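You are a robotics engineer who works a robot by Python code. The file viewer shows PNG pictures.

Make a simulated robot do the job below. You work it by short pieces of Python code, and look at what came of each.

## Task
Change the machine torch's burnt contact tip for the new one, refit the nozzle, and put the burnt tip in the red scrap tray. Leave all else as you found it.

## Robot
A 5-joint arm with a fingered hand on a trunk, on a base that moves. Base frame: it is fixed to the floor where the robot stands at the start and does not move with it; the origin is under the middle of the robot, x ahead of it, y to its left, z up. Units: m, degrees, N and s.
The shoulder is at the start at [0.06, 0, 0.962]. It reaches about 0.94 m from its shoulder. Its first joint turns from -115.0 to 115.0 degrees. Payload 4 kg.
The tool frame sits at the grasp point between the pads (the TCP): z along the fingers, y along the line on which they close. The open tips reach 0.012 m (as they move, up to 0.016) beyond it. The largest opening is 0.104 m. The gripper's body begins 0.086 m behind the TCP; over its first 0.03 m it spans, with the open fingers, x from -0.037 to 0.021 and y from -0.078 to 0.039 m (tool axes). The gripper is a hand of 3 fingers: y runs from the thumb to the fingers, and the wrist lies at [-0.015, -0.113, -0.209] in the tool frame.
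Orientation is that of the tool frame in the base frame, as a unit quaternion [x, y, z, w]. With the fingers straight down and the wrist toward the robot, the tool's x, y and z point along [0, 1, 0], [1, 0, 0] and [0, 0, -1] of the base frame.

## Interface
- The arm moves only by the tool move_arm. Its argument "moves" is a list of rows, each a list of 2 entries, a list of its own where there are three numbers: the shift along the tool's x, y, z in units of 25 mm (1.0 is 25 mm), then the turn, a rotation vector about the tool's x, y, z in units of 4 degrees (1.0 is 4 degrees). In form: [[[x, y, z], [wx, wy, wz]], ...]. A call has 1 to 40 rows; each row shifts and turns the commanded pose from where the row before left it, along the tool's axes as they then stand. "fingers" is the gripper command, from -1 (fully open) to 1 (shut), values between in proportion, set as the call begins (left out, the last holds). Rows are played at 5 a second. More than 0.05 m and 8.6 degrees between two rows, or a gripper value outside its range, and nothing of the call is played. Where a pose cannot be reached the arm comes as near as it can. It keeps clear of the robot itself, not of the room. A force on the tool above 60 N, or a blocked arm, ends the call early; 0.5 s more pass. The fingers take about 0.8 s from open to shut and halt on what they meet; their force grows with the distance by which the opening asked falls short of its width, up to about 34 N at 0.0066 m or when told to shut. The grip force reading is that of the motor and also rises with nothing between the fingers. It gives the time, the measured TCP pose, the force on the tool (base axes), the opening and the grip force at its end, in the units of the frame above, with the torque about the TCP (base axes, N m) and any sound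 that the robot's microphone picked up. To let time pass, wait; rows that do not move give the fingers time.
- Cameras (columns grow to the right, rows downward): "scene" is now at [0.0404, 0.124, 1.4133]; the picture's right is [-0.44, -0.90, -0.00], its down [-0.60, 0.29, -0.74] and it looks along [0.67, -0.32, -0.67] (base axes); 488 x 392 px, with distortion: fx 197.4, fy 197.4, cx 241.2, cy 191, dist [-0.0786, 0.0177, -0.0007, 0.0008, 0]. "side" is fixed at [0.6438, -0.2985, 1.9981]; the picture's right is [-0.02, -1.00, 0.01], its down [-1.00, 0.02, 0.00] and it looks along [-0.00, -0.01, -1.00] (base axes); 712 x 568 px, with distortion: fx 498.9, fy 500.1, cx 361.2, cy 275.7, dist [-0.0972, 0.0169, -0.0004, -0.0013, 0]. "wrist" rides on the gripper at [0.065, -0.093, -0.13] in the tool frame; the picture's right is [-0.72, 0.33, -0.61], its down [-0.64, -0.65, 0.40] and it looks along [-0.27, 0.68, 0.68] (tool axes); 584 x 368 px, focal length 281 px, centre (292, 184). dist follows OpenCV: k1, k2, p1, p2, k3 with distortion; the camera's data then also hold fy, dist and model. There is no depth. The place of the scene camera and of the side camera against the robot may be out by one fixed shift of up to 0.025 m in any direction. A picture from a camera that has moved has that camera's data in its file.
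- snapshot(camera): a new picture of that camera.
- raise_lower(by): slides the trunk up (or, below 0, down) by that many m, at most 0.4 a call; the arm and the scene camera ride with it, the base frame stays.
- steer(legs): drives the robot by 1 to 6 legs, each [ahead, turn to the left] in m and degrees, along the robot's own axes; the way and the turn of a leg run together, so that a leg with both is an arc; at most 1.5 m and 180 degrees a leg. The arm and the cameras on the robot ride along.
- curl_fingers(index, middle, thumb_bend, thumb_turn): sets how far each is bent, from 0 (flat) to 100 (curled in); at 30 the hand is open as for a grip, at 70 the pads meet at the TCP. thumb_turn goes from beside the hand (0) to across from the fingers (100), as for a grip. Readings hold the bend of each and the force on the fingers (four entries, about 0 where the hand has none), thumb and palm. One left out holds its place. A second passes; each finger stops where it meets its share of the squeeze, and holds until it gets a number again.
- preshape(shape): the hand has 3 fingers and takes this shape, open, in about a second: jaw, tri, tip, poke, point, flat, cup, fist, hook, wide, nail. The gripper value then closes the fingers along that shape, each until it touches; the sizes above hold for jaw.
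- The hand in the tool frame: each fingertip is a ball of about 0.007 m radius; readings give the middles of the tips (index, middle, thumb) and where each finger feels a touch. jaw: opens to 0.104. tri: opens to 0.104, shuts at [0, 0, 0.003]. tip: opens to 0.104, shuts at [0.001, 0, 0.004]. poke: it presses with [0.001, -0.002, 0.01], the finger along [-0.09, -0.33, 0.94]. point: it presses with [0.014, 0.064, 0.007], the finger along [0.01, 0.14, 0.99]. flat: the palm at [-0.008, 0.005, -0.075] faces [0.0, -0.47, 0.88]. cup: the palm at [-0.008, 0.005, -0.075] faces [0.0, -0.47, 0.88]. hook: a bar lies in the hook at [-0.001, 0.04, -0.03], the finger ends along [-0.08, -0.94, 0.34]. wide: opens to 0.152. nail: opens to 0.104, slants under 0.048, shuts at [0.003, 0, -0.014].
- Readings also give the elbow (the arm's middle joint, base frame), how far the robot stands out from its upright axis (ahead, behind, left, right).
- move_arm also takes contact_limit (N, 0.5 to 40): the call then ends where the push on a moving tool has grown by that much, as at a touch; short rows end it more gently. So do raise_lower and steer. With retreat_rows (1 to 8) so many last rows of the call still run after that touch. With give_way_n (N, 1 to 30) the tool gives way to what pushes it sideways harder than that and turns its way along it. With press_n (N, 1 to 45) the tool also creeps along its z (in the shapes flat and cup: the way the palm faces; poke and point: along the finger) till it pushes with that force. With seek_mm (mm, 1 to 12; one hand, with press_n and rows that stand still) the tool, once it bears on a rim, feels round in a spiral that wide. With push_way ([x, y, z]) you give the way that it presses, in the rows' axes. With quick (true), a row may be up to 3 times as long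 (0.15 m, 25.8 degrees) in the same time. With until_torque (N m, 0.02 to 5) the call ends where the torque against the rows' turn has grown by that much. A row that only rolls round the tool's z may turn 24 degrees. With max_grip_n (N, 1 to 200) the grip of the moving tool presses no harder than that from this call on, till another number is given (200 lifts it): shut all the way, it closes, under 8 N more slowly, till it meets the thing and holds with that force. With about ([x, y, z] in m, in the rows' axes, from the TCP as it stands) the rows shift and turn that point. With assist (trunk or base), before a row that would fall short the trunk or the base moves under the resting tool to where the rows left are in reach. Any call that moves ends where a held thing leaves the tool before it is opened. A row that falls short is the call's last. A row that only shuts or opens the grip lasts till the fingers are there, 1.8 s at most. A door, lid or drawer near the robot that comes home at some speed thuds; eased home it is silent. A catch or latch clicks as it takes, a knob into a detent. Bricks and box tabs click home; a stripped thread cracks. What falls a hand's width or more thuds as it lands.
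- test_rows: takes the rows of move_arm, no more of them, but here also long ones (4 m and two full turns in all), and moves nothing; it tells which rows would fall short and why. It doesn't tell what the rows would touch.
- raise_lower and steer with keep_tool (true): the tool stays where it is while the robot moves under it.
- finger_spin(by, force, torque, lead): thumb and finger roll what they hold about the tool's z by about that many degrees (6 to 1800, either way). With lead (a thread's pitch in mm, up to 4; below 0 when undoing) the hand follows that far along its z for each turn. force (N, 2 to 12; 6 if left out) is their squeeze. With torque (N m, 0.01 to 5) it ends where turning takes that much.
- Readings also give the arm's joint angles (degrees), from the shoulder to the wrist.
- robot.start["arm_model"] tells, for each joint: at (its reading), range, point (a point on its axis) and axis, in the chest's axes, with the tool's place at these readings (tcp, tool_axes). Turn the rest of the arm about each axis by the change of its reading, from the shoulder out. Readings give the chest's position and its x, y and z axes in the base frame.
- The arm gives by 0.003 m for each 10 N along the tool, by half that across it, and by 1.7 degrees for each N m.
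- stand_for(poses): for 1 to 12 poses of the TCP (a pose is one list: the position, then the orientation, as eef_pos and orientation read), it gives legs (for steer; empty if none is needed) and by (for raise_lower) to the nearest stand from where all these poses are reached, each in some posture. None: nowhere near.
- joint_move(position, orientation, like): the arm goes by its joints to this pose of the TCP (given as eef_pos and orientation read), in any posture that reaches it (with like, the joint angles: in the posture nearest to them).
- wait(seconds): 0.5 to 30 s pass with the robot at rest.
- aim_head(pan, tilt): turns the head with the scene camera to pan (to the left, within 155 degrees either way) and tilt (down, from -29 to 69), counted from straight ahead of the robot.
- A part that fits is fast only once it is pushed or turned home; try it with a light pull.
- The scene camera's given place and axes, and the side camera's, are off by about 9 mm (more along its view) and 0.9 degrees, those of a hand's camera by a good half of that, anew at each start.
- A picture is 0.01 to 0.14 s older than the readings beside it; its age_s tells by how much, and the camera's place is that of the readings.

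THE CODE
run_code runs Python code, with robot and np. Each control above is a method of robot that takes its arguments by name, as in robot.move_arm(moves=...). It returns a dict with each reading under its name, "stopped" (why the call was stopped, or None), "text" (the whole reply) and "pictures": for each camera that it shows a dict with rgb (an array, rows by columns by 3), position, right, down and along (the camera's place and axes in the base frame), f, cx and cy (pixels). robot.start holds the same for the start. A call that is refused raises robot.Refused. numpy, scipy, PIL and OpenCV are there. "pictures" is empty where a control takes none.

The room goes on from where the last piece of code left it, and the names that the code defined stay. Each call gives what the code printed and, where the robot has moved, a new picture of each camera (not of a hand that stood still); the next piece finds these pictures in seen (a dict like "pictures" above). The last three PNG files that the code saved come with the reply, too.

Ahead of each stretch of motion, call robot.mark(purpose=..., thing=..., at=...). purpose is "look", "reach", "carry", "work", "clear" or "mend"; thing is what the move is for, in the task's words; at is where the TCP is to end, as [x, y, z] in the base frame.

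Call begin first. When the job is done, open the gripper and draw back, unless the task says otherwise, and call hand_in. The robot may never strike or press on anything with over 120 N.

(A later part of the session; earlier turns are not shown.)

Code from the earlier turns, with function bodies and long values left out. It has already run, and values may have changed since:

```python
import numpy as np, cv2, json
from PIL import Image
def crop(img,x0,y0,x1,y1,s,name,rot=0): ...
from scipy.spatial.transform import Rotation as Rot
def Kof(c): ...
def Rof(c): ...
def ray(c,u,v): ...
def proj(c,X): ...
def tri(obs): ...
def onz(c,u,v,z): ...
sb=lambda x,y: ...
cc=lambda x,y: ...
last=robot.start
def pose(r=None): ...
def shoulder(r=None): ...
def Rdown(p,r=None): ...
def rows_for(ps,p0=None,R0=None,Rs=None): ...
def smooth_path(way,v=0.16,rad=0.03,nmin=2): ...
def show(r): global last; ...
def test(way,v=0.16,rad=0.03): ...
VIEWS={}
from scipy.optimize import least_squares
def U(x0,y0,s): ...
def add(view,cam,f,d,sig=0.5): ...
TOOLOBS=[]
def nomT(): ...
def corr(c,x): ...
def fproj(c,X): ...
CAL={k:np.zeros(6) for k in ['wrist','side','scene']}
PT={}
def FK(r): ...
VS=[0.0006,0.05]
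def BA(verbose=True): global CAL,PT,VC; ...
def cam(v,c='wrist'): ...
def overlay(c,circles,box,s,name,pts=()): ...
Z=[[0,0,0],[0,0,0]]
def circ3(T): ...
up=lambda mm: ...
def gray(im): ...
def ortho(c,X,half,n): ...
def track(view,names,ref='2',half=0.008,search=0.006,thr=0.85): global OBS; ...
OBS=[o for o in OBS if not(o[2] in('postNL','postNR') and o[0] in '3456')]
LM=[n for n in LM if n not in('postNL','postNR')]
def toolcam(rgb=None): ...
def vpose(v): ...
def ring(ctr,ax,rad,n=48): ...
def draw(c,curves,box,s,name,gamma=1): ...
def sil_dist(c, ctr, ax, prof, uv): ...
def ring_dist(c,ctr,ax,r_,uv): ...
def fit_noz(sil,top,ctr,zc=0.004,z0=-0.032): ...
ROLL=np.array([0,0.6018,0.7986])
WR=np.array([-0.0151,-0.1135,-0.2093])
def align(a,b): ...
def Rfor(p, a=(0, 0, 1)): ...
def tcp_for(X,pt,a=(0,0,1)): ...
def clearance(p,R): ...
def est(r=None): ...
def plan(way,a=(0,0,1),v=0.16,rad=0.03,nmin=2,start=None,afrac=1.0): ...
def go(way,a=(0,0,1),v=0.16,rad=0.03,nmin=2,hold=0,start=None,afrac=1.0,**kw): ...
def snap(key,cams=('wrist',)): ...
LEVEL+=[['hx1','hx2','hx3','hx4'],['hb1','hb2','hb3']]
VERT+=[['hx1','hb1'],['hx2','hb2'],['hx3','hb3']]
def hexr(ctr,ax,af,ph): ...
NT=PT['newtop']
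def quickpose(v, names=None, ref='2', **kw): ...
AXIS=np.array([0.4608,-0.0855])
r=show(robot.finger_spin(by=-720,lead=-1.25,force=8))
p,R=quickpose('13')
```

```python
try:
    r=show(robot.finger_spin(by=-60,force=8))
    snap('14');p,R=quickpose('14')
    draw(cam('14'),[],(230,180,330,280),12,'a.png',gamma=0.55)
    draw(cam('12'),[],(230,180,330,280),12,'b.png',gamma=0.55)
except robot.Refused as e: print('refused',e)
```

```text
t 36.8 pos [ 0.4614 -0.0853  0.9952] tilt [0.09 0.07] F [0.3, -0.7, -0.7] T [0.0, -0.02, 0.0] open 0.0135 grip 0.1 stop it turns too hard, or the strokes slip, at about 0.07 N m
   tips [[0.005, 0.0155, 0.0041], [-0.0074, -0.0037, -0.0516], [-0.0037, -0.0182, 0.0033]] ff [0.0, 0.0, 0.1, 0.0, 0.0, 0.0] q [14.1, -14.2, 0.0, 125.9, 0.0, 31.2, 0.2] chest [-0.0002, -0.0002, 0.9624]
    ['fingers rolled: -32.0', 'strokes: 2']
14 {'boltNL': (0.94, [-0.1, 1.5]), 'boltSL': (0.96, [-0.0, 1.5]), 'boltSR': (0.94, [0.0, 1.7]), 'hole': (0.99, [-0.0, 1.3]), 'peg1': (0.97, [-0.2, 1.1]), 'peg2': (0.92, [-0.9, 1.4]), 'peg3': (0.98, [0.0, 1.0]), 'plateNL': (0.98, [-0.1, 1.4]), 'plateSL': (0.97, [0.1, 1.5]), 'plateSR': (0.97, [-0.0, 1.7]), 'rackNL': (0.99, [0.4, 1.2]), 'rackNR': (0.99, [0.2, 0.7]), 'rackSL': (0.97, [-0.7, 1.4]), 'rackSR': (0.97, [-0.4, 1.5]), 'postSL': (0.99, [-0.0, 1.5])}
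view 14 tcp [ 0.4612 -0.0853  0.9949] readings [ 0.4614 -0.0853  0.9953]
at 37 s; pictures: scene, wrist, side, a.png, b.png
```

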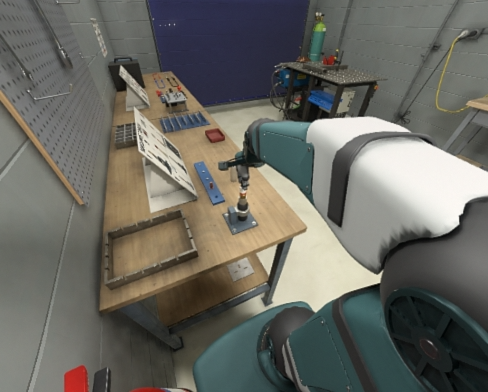

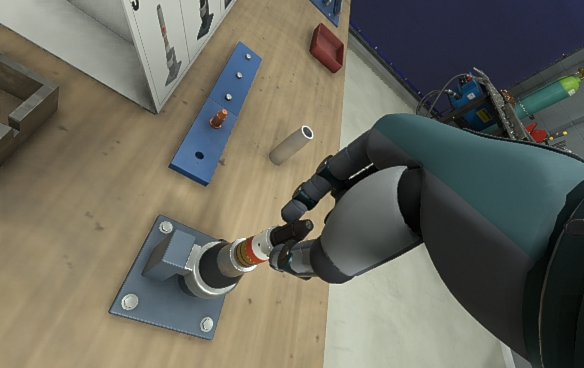

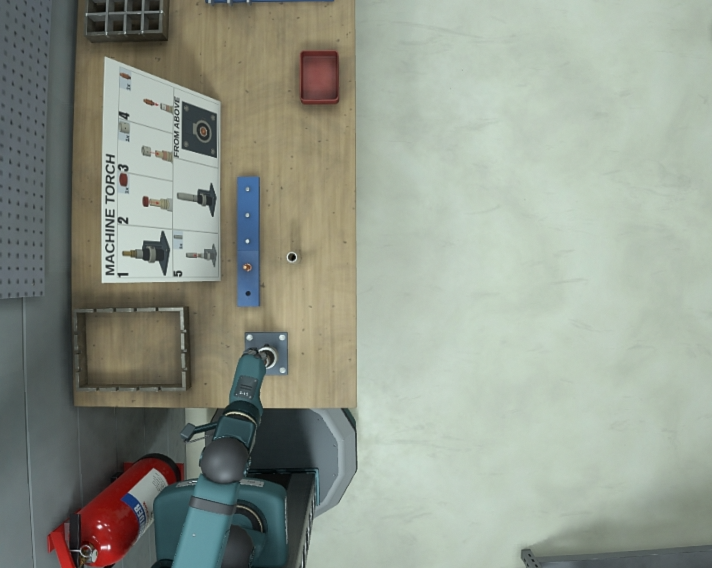

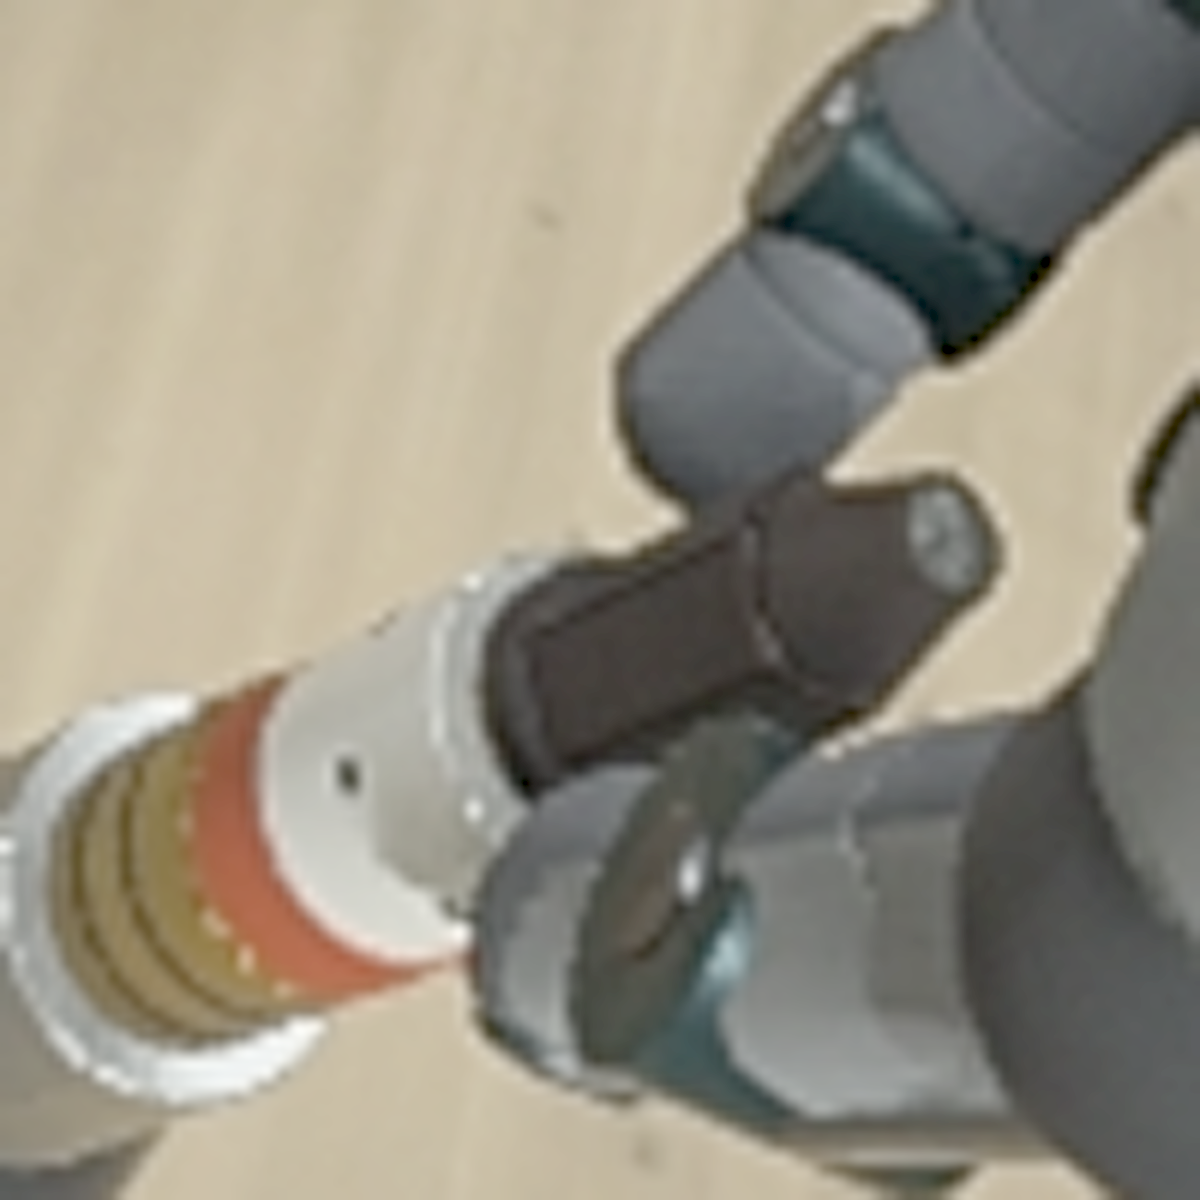

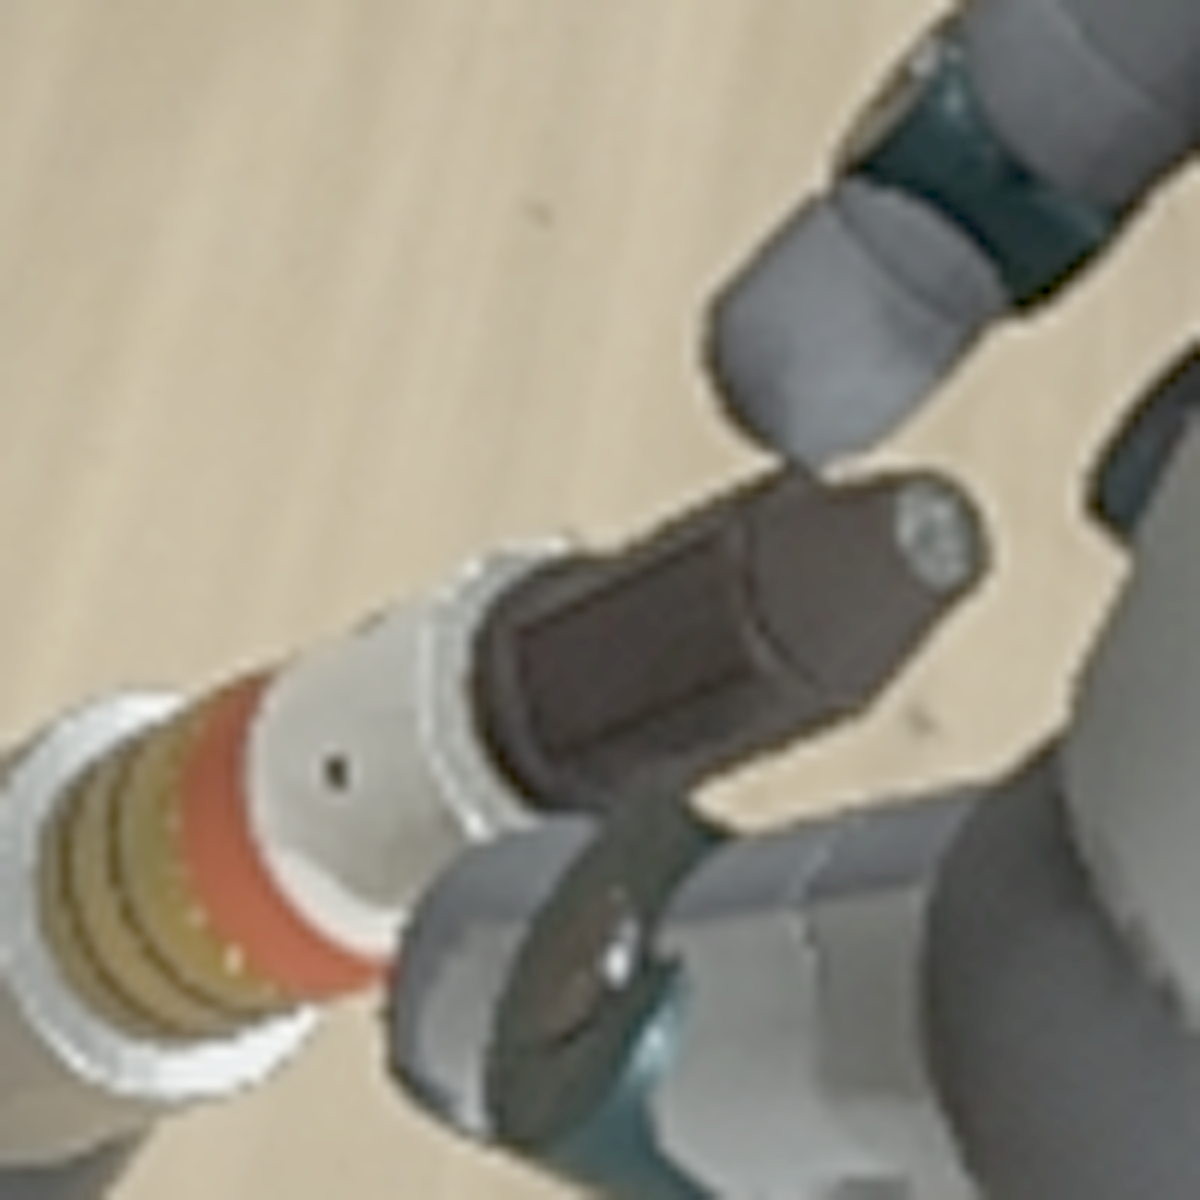

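```python
from scipy.optimize import brentq
PC=np.array([0.0003,-0.0008,0.0036])
def twist_pose(X,psi,gam=0,pc=None):
    # pinch centre at X, pinch line level (or dipped by gam) and yawed by psi (deg, anticlockwise from above)
    pc=PC if pc is None else pc
    X=np.array(X,float);R0=Rdown(X);s=shoulder()
    def mk(b):
        R=Rot.from_rotvec([0,0,np.radians(psi)]).as_matrix()@R0@Rot.from_rotvec([-np.radians(gam),0,0]).as_matrix()@Rot.from_rotvec([0,b,0]).as_matrix();return X-R@pc,R
    def e(b):
        p,R=mk(b);w=p+R@WR-s;u=R@ROLL;return w[0]*u[1]-w[1]*u[0]
    b=brentq(e,-1.2,1.2);return (*mk(b),np.degrees(b))
def hexphase(c,uvs,z):
    out=[]
    for uv in uvs:
        d=onz(c,*uv,z)[:2]-AXIS;out.append((round(np.degrees(np.arctan2(d[1],d[0])),0),round(np.linalg.norm(d),4)))
    return out
f=U(230,180,12)
print(hexphase(cam('12'),[f(515,632),f(545,757)],0.9825),hexphase(cam('12'),[f(738,520),f(748,660),f(795,462),f(862,708)],1.0003))
print(hexphase(cam('14'),[f(528,640),f(558,765)],0.9825))
X0=np.r_[AXIS,0.9915]
print('pinch azimuth',np.degrees(np.arctan2(*Rdown(X0)[[1,0],1])))
for psi in [-40,-35,-30,-20,0,20,30,35,40]:
    p,R,b=twist_pose(X0,psi);print(psi,round(b,1),p.round(4),clearance(p,R))
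seq=[twist_pose(X0,s) for s in list(range(-5,-36,-5))+list(range(-30,36,5))]
p0,R0=est()
print(robot.test_rows(moves=rows_for([s[0] for s in seq],p0,R0,[s[1] for s in seq]))['text'])
```

```text
[(np.float64(78.0), np.float64(0.0061)), (np.float64(152.0), np.float64(0.0055))] [(np.float64(57.0), np.float64(0.0053)), (np.float64(151.0), np.float64(0.005)), (np.float64(10.0), np.float64(0.0079)), (np.float64(-127.0), np.float64(0.0065))]
[(np.float64(84.0), np.float64(0.0059)), (np.float64(156.0), np.float64(0.0061))]
pinch azimuth -14.10565872327542
-40 34.1 [ 0.4594 -0.0875  0.9943] (0.036, 'thumb')
-35 28.0 [ 0.4598 -0.0874  0.9945] (0.035, 'thumb')
-30 22.9 [ 0.4602 -0.0873  0.9947] (0.034, 'thumb')
-20 14.2 [ 0.4608 -0.0869  0.9949] (0.033, 'thumb')
0 -0.0 [ 0.4615 -0.086   0.9951] (0.032, 'thumb')
20 -14.0 [ 0.4615 -0.0848  0.9951] (0.033, 'thumb')
30 -22.3 [ 0.4613 -0.0842  0.9949] (0.034, 'thumb')
35 -27.0 [ 0.4611 -0.0839  0.9948] (0.035, 'thumb')
40 -32.5 [ 0.4608 -0.0836  0.9947] (0.036, 'thumb')
would fall short: row 6, 7 (row 6: joint 2 at its end (1 is at the shoulder); short by 0.002 m and 3.0 degrees; another posture of the arm reaches the last pose; with assist the robot looks for a place from which the rows are in reach)
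fingertips at the last pose, as now bent (base frame): [[0.474, -0.077, 0.989], [0.452, -0.07, 1.045], [0.447, -0.094, 0.993]]
at 37 s; pictures: scene, wrist, side
```

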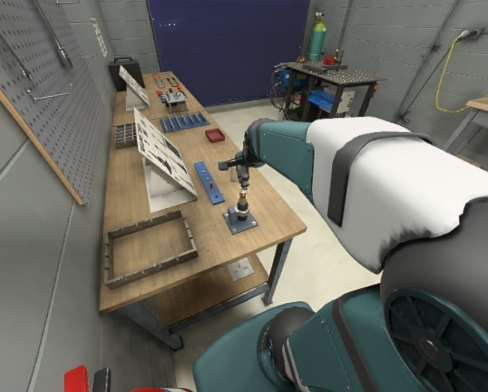

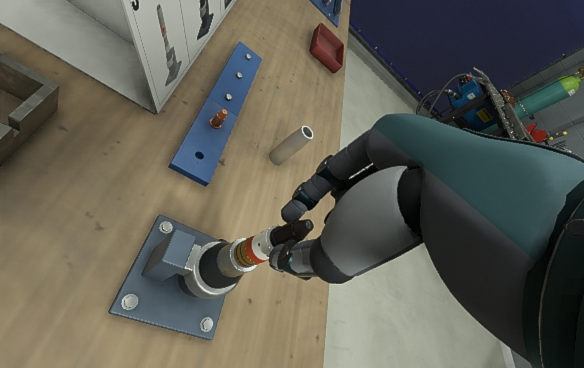

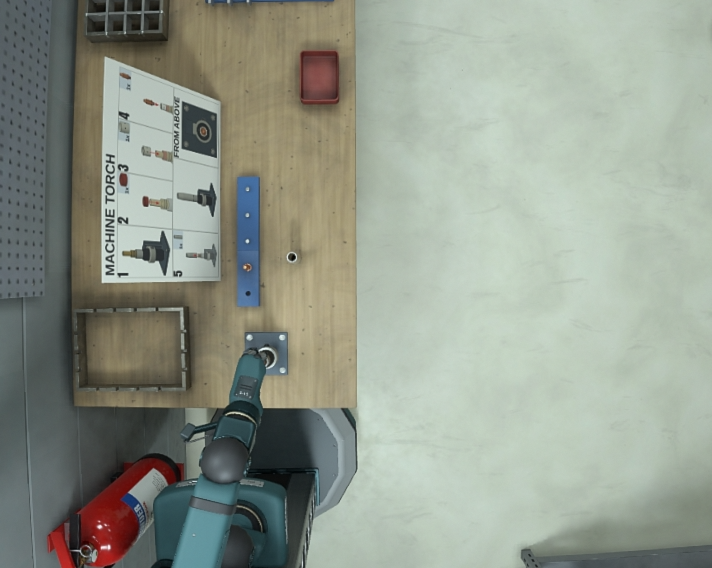

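```python
def twist_rows(X,psi0,psi1,dz=0,step=5,start=None,pc=None):
    n=max(2,int(np.ceil(abs(psi1-psi0)/step))+1)
    w=np.minimum(1,np.minimum(np.arange(1,n+1),np.arange(n,0,-1))/2);ts=np.cumsum(w)/w.sum()
    seq=[twist_pose(np.array(X)+[0,0,dz*t],psi0+(psi1-psi0)*t,pc=pc) for t in ts]
    p0,R0=start if start is not None else twist_pose(X,psi0,pc=pc)[:2]
    return rows_for([s[0] for s in seq],p0,R0,[s[1] for s in seq])
robot.mark(purpose="work",thing="burnt contact tip",at=[0.461,-0.084,0.995])
r=show(robot.move_arm(moves=[Z]*2,fingers=1,max_grip_n=24))
r=show(robot.move_arm(moves=twist_rows(X0,0,38,step=3.5)+[Z,Z],until_torque=0.6))
snap('15');p,R=quickpose('15');print('pinch centre',p+R@PC)
draw(cam('15'),[],(230,180,330,280),12,'a.png',gamma=0.55)
```

```text
t 37.9 pos [ 0.4607 -0.0858  0.9948] tilt [0.09 0.07] F [-2.0, 0.5, 0.3] T [0.01, -0.01, 0.0] open 0.008 grip 16.2 stop None
   tips [[0.0016, 0.0106, 0.0048], [-0.0076, -0.0028, -0.051], [-0.0001, -0.0117, 0.0029]] ff [10.7, 0.0, 0.1, 0.0, 12.0, 0.0] q [14.1, -14.2, 0.0, 126.0, 0.0, 31.2, 0.1] chest [-0.0004, -0.0003, 0.9624]
    ['mean force: [-0.64, -0.62, 0.14]', 'touch: [[0.0013, 0.0063, 0.0034], -, [0.0012, -0.007, 0.0032]]', "joints allow a turn about the tool's z of: [0.0, 0.0]"]
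t 41.1 pos [ 0.4625 -0.0852  0.9954] tilt [ 10.18 -25.36] F [-10.0, -1.5, 2.2] T [0.07, 0.1, -0.12] open 0.0061 grip 24.3 stop None
   tips [[0.0009, 0.009, 0.0038], [-0.0075, -0.002, -0.0592], [0.0041, -0.0114, 0.002]] ff [20.1, 0.0, 0.1, 0.1, 30.0, 0.1] q [10.1, -18.0, 0.0, 131.8, 0.0, 21.1, -42.2] chest [-0.0003, 0.0004, 0.9611]
    ['mean force: [-9.26, -1.78, 3.01]', 'touch: [[0.0015, 0.0063, 0.0028], -, [0.0031, -0.0072, 0.0042]]', "joints allow a turn about the tool's z of: [0.0, 0.0]"]
15 {'boltSL': (0.91, [1.1, -0.2]), 'boltSR': (0.88, [1.2, -0.4]), 'hole': (0.98, [2.2, -0.3]), 'peg1': (0.96, [2.6, -0.3]), 'peg2': (0.91, [2.3, -0.4]), 'peg3': (0.93, [2.2, -0.7]), 'plateNL': (0.94, [2.0, -0.3]), 'plateSL': (0.86, [1.2, -0.4]), 'plateSR': (0.88, [1.0, -0.2]), 'rackNL': (0.97, [4.3, -0.5]), 'rackNR': (0.97, [3.9, -0.4]), 'rackSR': (0.88, [1.9, -1.0])}
view 15 tcp [ 0.4611 -0.0845  0.9953] readings [ 0.4625 -0.0846  0.9954]
pinch centre [ 0.46087061 -0.08614554  0.99202519]
at 41 s; pictures: scene, wrist, side, a.png
```

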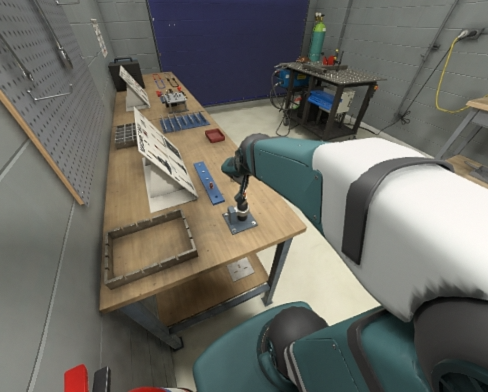

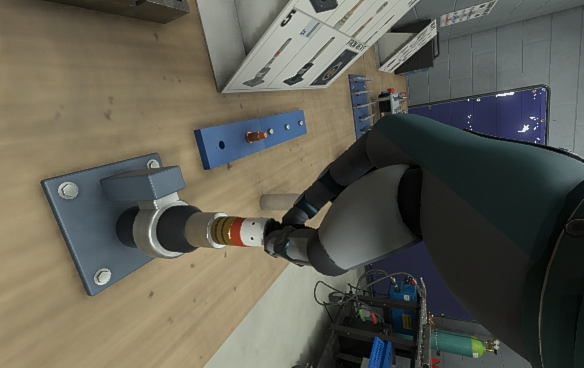

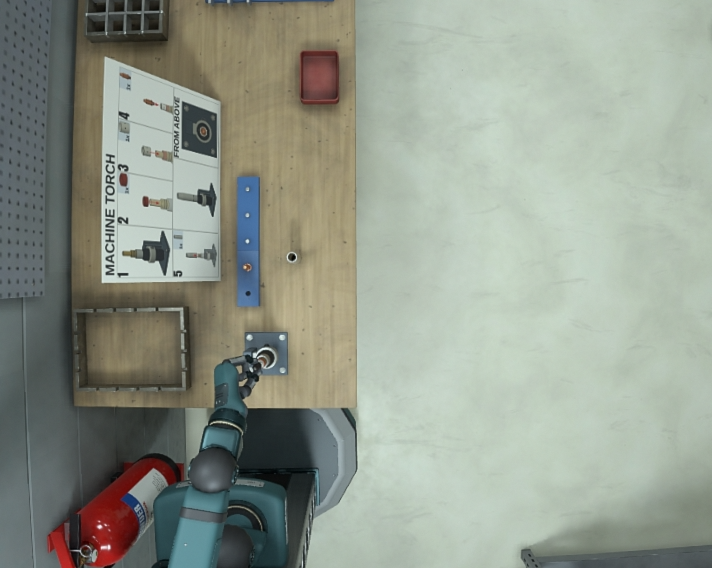

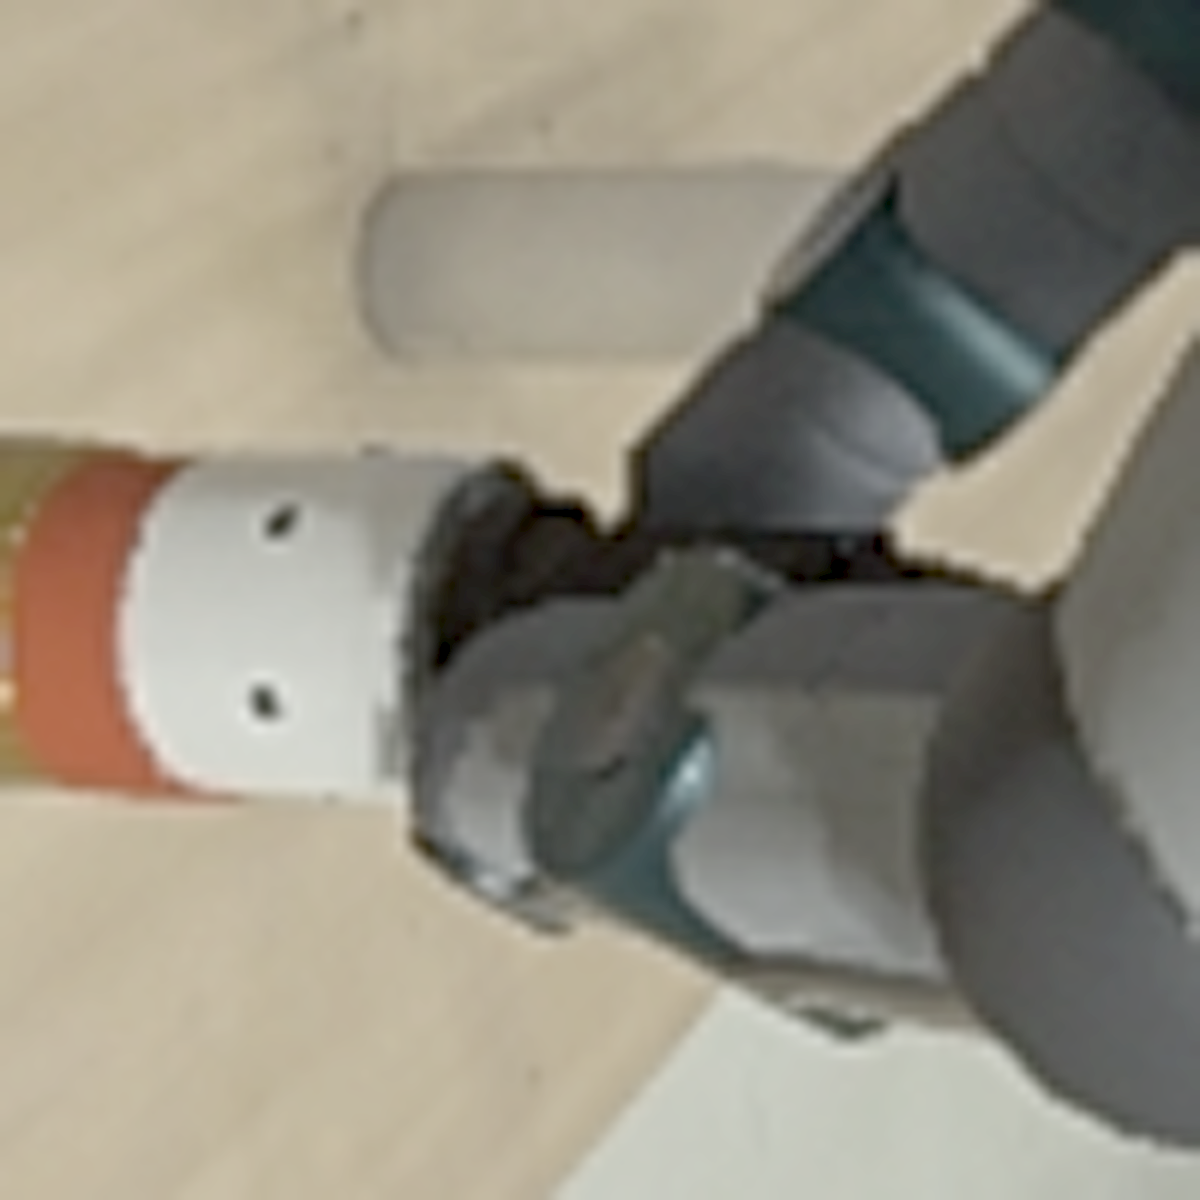

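```python
print(r['text'].split('\n')[-3:])
st=est()
rows=[Z]+twist_rows(X0,36,0,step=5.5,start=twist_pose(X0,38)[:2])
r=show(robot.move_arm(moves=rows,fingers=0.5))
snap('16');p,R=quickpose('16');print('pinch centre',p+R@PC)
draw(cam('16'),[],(230,180,330,280),12,'a.png',gamma=0.55)
```

```text
['chest position: [-0.0003, 0.0004, 0.9611]', 'chest axes: [[1.0, 0.0, 0.0012], [0.0, 1.0, 0.0002], [-0.0012, -0.0002, 1.0]]', 'head pan, tilt: [-25.9, 42.1]']
t 45.1 pos [ 0.4624 -0.0852  0.9946] tilt [-0.74  1.16] F [-0.2, 0.1, -0.1] T [0.01, 0.0, 0.04] open 0.0263 grip 0.0 stop None
   tips [[0.0002, 0.02, 0.004], [-0.009, -0.0038, -0.0487], [0.0013, -0.0199, 0.0032]] ff [0.0, 0.0, 0.0, 0.1, 0.0, 0.0] q [14.1, -13.4, 0.0, 124.9, 0.0, 32.5, 1.8] chest [-0.0002, 0.0001, 0.962]
    ["joints allow a turn about the tool's z of: [0.0, 0.0]"]
16 {'boltNL': (0.93, [0.4, 0.2]), 'boltSL': (0.96, [0.5, 0.2]), 'boltSR': (0.95, [0.6, -0.0]), 'hole': (0.99, [0.9, 0.3]), 'peg1': (0.97, [1.5, 0.5]), 'peg2': (0.92, [0.6, 0.6]), 'peg3': (0.96, [1.9, 0.5]), 'plateNL': (0.98, [0.5, 0.2]), 'plateSL': (0.97, [0.5, 0.1]), 'plateSR': (0.97, [0.6, -0.1]), 'rackNL': (0.99, [2.4, 0.8]), 'rackNR': (0.99, [2.1, 0.4]), 'rackSL': (0.98, [0.2, 0.4]), 'rackSR': (0.97, [0.6, 0.5]), 'postSL': (0.98, [0.4, 0.3])}
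view 16 tcp [ 0.4627 -0.0849  0.9943] readings [ 0.4627 -0.0848  0.9948]
pinch centre [ 0.46197756 -0.08434747  0.99072871]
at 45 s; pictures: scene, wrist, side, a.png
```

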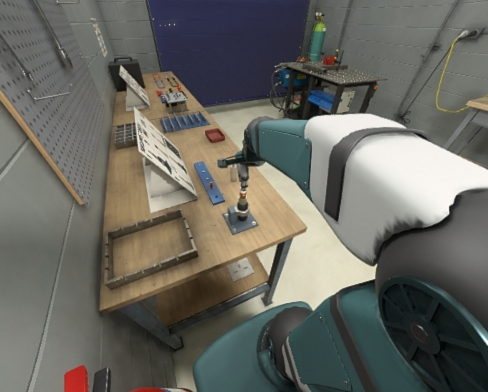

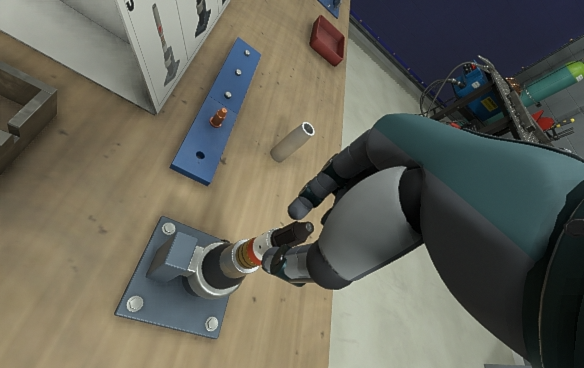

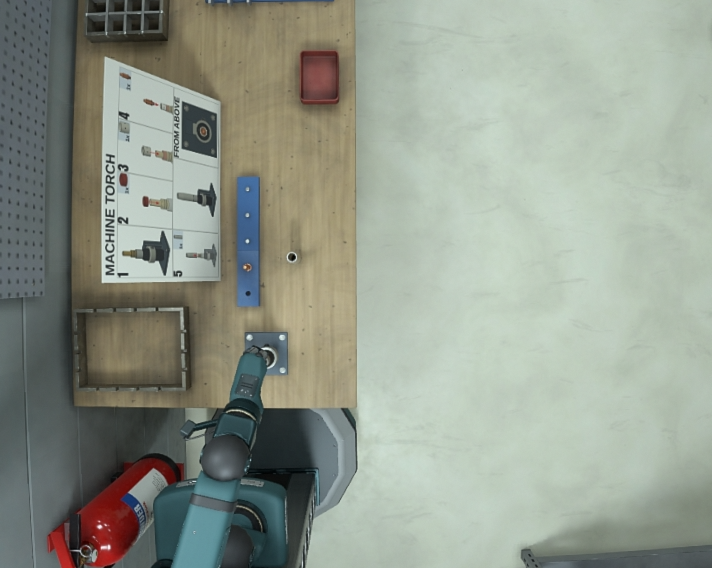

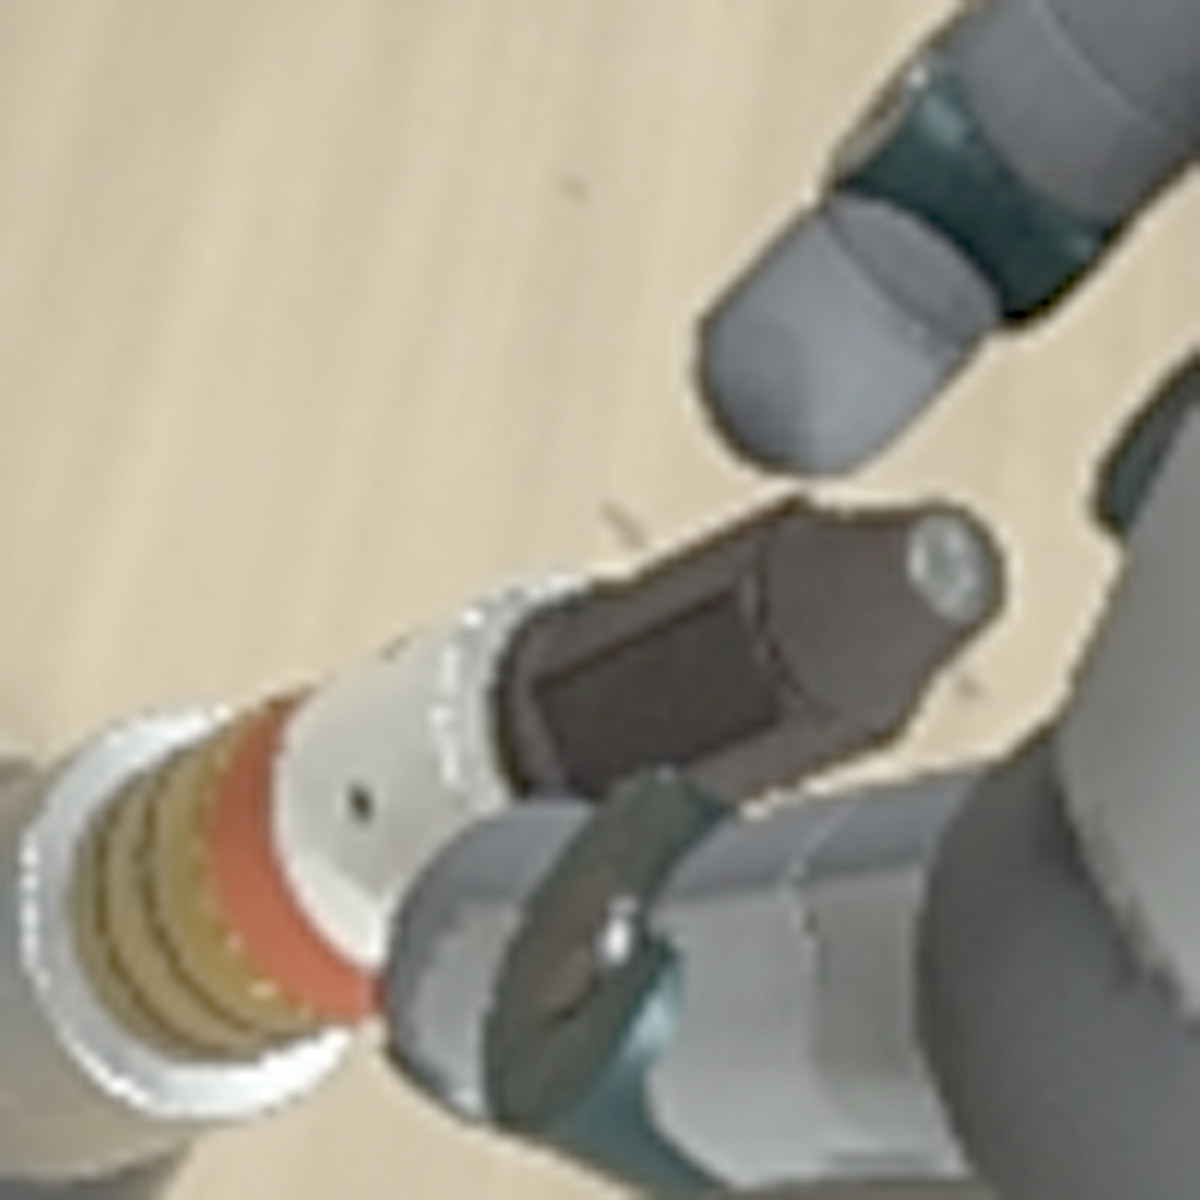

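```python
def edge_angle(c,uv,axis=None,rad=0.0068):
    axis=AXIS if axis is None else axis
    o,d=ray(c,*uv);o2=o[:2]-axis;d2=d[:2]/np.linalg.norm(d[:2])
    b=o2@d2;disc=b*b-(o2@o2-rad*rad)
    if disc<0: return None
    t=-b-np.sqrt(disc);q=o2+t*d2
    return round(float(np.degrees(np.arctan2(q[1],q[0]))),1),round(float(o[2]+t*d[2]/np.linalg.norm(d[:2])),4)
def blob_axis(c,uv):
    o,d=ray(c,*uv);t=(AXIS-o[:2])@d[:2]/(d[:2]@d[:2]);return o+t*d
f=U(230,180,12)
for v,pts_,b in [('12',[(515,632),(725,537),(550,757),(745,665)],(935,530)),('14',[(528,640),(735,535),(560,765),(750,672)],(947,537)),('16',[(533,683),(735,592),(778,720)],(948,567))]:
    B=blob_axis(cam(v),f(*b));print(v,B.round(4),[edge_angle(cam(v),f(*q),B[:2]) for q in pts_])
def IK(p,R,dz=0,q0=None):
    q0=np.array(q0 or last['joint angles']);idx=[0,1,3,5,6]
    def res(x):
        q=q0.copy();q[idx]=x
        pp,RR=FK({'joint angles':q,'chest axes':np.eye(3),'chest position':np.array(last['chest position'])+[0,0,dz]})
        return np.r_[(pp-p)*10,Rot.from_matrix(RR.T@R).as_rotvec()]
    return least_squares(res,q0[idx]).x.round(1)
for dz in [0,0.05,0.08,0.1,0.12]:
    print(dz,[IK(*twist_pose(X0,s)[:2],dz).tolist() for s in (-38,0,38)],IK(np.r_[AXIS,1.085],Rdown(X0),dz))
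ims=[draw(cam(v),[],(255,205,325,255),16,None,gamma=0.5) for v in ('12','16')]
Image.fromarray(np.vstack(ims)).save('a.png')
```

```text
12 [ 0.4611 -0.0853  1.0117] [(90.0, 0.9843), (94.8, 1.0032), (152.3, 0.9844), (150.3, 1.0018)]
14 [ 0.4607 -0.0856  1.0112] [(90.4, 0.9839), (89.3, 1.0024), (152.2, 0.9837), (149.0, 1.0009)]
16 [ 0.4608 -0.0855  1.0109] [(97.8, 0.9836), (101.1, 1.0022), (160.3, 1.0011)]
0 [[17.4, -21.3, 138.2, 16.0, 45.6], [14.2, -14.1, 125.7, 31.4, -0.1], [9.9, -18.9, 133.3, 19.3, -44.1]] [ 14.2 -16.5 113.1  46.4  -0. ]
0.05 [[17.4, -16.6, 143.6, 5.9, 45.6], [14.2, -10.9, 131.4, 22.4, -0.1], [9.9, -15.0, 138.8, 9.8, -44.1]] [ 14.2 -15.7 120.6  38.2  -0. ]
0.08 [[17.4, -12.8, 146.2, -0.5, 45.6], [14.2, -8.2, 134.3, 16.8, -0.1], [9.9, -11.7, 141.6, 3.7, -44.1]] [ 14.2 -14.7 124.6  33.1  -0. ]
0.1 [[17.4, -9.8, 147.7, -5.0, 45.6], [14.2, -6.1, 136.0, 13.0, -0.1], [9.9, -9.1, 143.2, -0.5, -44.1]] [ 14.2 -13.7 127.1  29.6  -0. ]
0.12 [[17.4, -6.4, 148.9, -9.7, 45.6], [14.2, -3.7, 137.6, 9.1, -0.1], [9.9, -6.2, 144.6, -4.8, -44.1]] [ 14.2 -12.5 129.4  26.1  -0. ]
at 45 s; pictures: a.png
```

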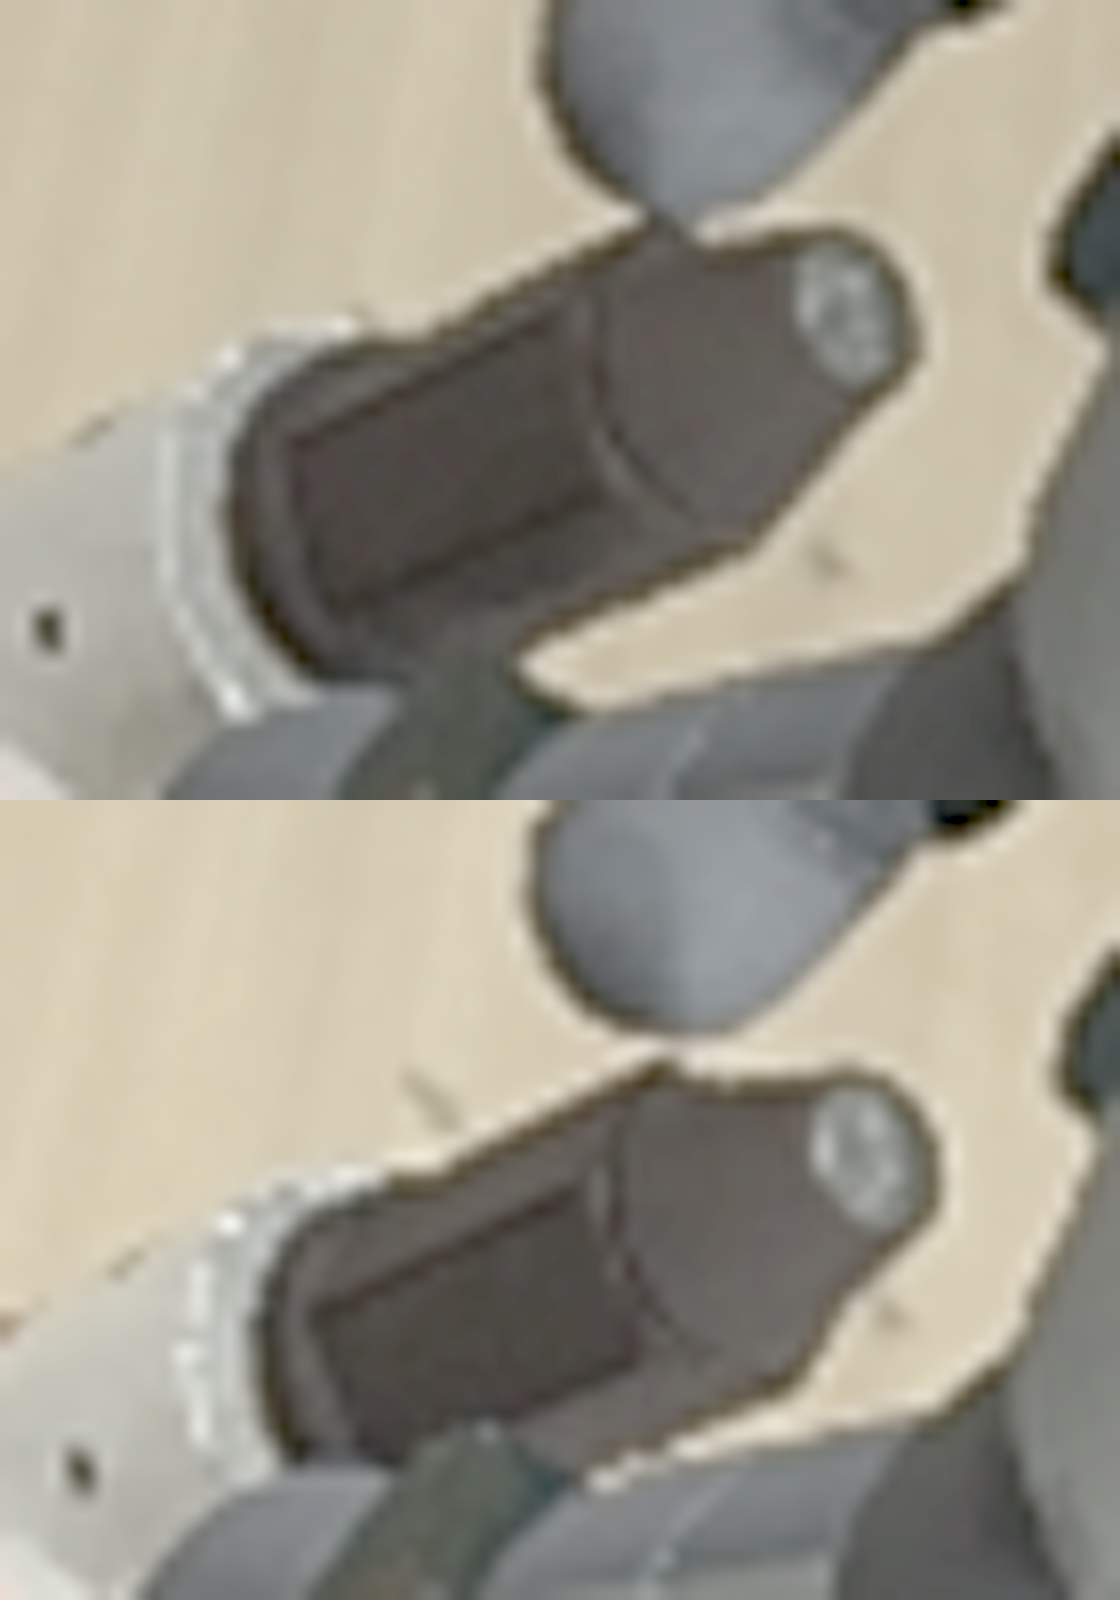

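```python
robot.mark(purpose="work",thing="burnt contact tip",at=[0.461,-0.085,0.996])
r=show(robot.raise_lower(by=0.055,keep_tool=True,contact_limit=5))
snap('17');p,R=quickpose('17');print('pinch centre',p+R@PC)
X0=np.r_[AXIS,0.9925]
def cur_psi(R):
    y=R[:,1];y0=Rdown(X0)[:,1];return np.degrees(np.arctan2(y[1],y[0])-np.arctan2(y0[1],y0[0]))
print(cur_psi(R))
rows=twist_rows(X0,0,-36,step=5.5,start=(p,R))+twist_rows(X0,-36,38,step=4)
print(robot.test_rows(moves=rows)['text'])
```

```text
t 49.0 pos [ 0.4625 -0.0854  0.9946] tilt [-0.74  1.16] F [-0.6, -0.4, 0.2] T [-0.01, -0.01, 0.0] open 0.0263 grip 0.0 stop None
   tips [[0.0002, 0.02, 0.004], [-0.009, -0.0038, -0.0487], [0.0013, -0.0199, 0.0032]] ff [0.0, 0.0, 0.0, 0.0, 0.0, 0.0] q [14.1, -10.0, 0.0, 130.8, 0.0, 23.2, 1.6] chest [-0.0002, -0.0, 1.0138]
17 {'boltNL': (0.96, [0.6, 0.3]), 'boltSL': (0.96, [0.6, 0.2]), 'boltSR': (0.95, [0.7, 0.2]), 'hole': (0.99, [0.9, 0.3]), 'peg1': (0.97, [1.4, 0.5]), 'peg2': (0.94, [0.9, 0.7]), 'peg3': (0.96, [1.9, 0.4]), 'plateNL': (0.98, [0.7, 0.2]), 'plateSL': (0.97, [0.7, 0.3]), 'plateSR': (0.97, [0.8, 0.1]), 'rackNL': (0.99, [2.4, 1.0]), 'rackNR': (0.99, [2.2, 0.7]), 'rackSL': (0.98, [0.2, 0.3]), 'rackSR': (0.97, [0.6, 0.5]), 'postSL': (0.98, [0.5, 0.4])}
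view 17 tcp [ 0.4627 -0.0852  0.9944] readings [ 0.4628 -0.085   0.9944]
pinch centre [ 0.46200417 -0.0846759   0.99079674]
-1.260899742817986
every row is in reach
fingertips at the last pose, as now bent (base frame): [[0.48, -0.078, 0.993], [0.451, -0.071, 1.042], [0.442, -0.093, 0.993]]
at 49 s; pictures: scene, wrist, side
```

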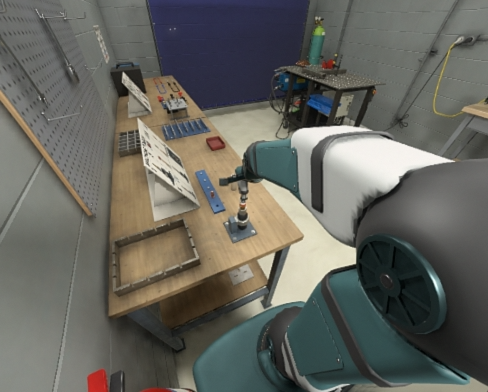

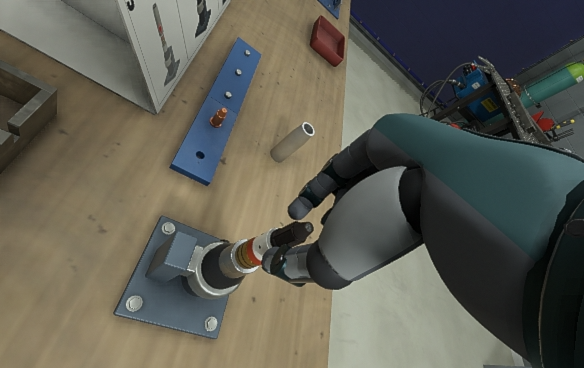

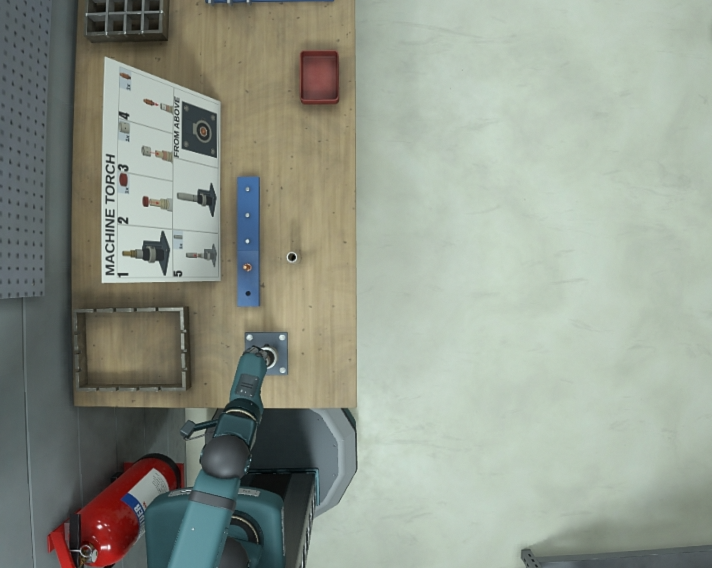

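```python
r=show(robot.move_arm(moves=twist_rows(X0,0,-36,step=5.5,start=(p,R))))
pe,Re=est();print('pinch centre',pe+Re@PC,cur_psi(Re))
assert np.linalg.norm(pe+Re@PC-X0)<0.003
r=show(robot.move_arm(moves=[Z]*3,fingers=1,max_grip_n=24))
r=show(robot.move_arm(moves=twist_rows(X0,-36,38,step=4.5)+[Z,Z],until_torque=0.6))
snap('18');p,R=quickpose('18');print('pinch centre',p+R@PC,cur_psi(R))
draw(cam('18'),[],(230,180,330,280),12,'a.png',gamma=0.55)
```

```text
t 51.1 pos [ 0.4612 -0.0878  0.9959] tilt [21.53 18.03] F [0.7, 0.3, -0.2] T [0.02, -0.04, -0.03] open 0.0263 grip 0.0 stop None
   tips [[0.0002, 0.02, 0.004], [-0.009, -0.0038, -0.0487], [0.0013, -0.0199, 0.0032]] ff [0.0, 0.1, 0.0, 0.0, 0.0, 0.0] q [17.1, -16.1, 0.0, 142.3, 0.0, 8.1, 43.1] chest [-0.0003, 0.0001, 1.0138]
    ["joints allow a turn about the tool's z of: [0.0, 0.0]"]
pinch centre [ 0.46153596 -0.08504415  0.99280521] -36.051320951293576
t 53.0 pos [ 0.4626 -0.0834  0.9969] tilt [21.27 18.09] F [6.6, 15.0, 2.8] T [0.05, 0.03, 0.08] open 0.0039 grip 24.1 stop None
   tips [[0.0028, 0.0048, 0.0027], [-0.0086, -0.0038, -0.0548], [-0.003, -0.0096, 0.0035]] ff [27.4, 0.0, 0.0, 0.0, 24.9, 0.0] q [16.9, -16.0, 0.0, 142.1, 0.0, 8.2, 43.1] chest [0.0015, 0.0024, 1.0134]
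    ['mean force: [1.85, 5.08, 0.75]', 'touch: [[0.0012, 0.0062, 0.0013], -, [-0.0034, -0.0058, 0.0028]]', "joints allow a turn about the tool's z of: [0.0, 0.0]"]
t 57.7 pos [ 0.4667 -0.0834  0.997 ] tilt [ 11.79 -26.23] F [6.3, -1.7, -1.8] T [0.01, -0.01, 0.04] open 0.0023 grip 24.5 stop stopped in row 20: the held thing left the tool; the commanded pose is now the measured one
   tips [[0.0016, 0.0028, 0.0016], [-0.008, -0.0022, -0.0592], [0.0109, 0.0086, -0.003]] ff [19.7, 0.0, 0.1, 0.0, 0.0, 0.0] q [9.9, -14.3, 0.0, 138.2, 0.0, 9.5, -43.6] chest [-0.0006, 0.0001, 1.0137]
    ['mean force: [10.25, -0.58, 0.89]', 'touch: [[0.0049, 0.0032, -0.0002], -, -]', "joints allow a turn about the tool's z of: [0.0, 0.0]", 'stopped in row 20: the held thing left the tool; the commanded pose is now the measured one']
18 {'boltSL': (0.89, [2.7, -1.3]), 'boltSR': (0.89, [2.8, -1.6]), 'hole': (0.98, [3.7, -1.3]), 'peg1': (0.94, [4.0, -1.4]), 'peg2': (0.9, [4.0, -1.4]), 'peg3': (0.96, [5.2, -1.7]), 'plateNL': (0.95, [3.7, -1.5]), 'plateSR': (0.88, [2.5, -1.2]), 'rackNL': (0.96, [5.8, -1.1]), 'rackSR': (0.89, [3.6, -2.0])}
view 18 tcp [ 0.4658 -0.0842  0.9973] readings [ 0.4658 -0.0838  0.997 ]
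pinch centre [ 0.46573022 -0.08592426  0.99403984] 37.64564351722171
at 58 s; pictures: scene, wrist, side, a.png
```

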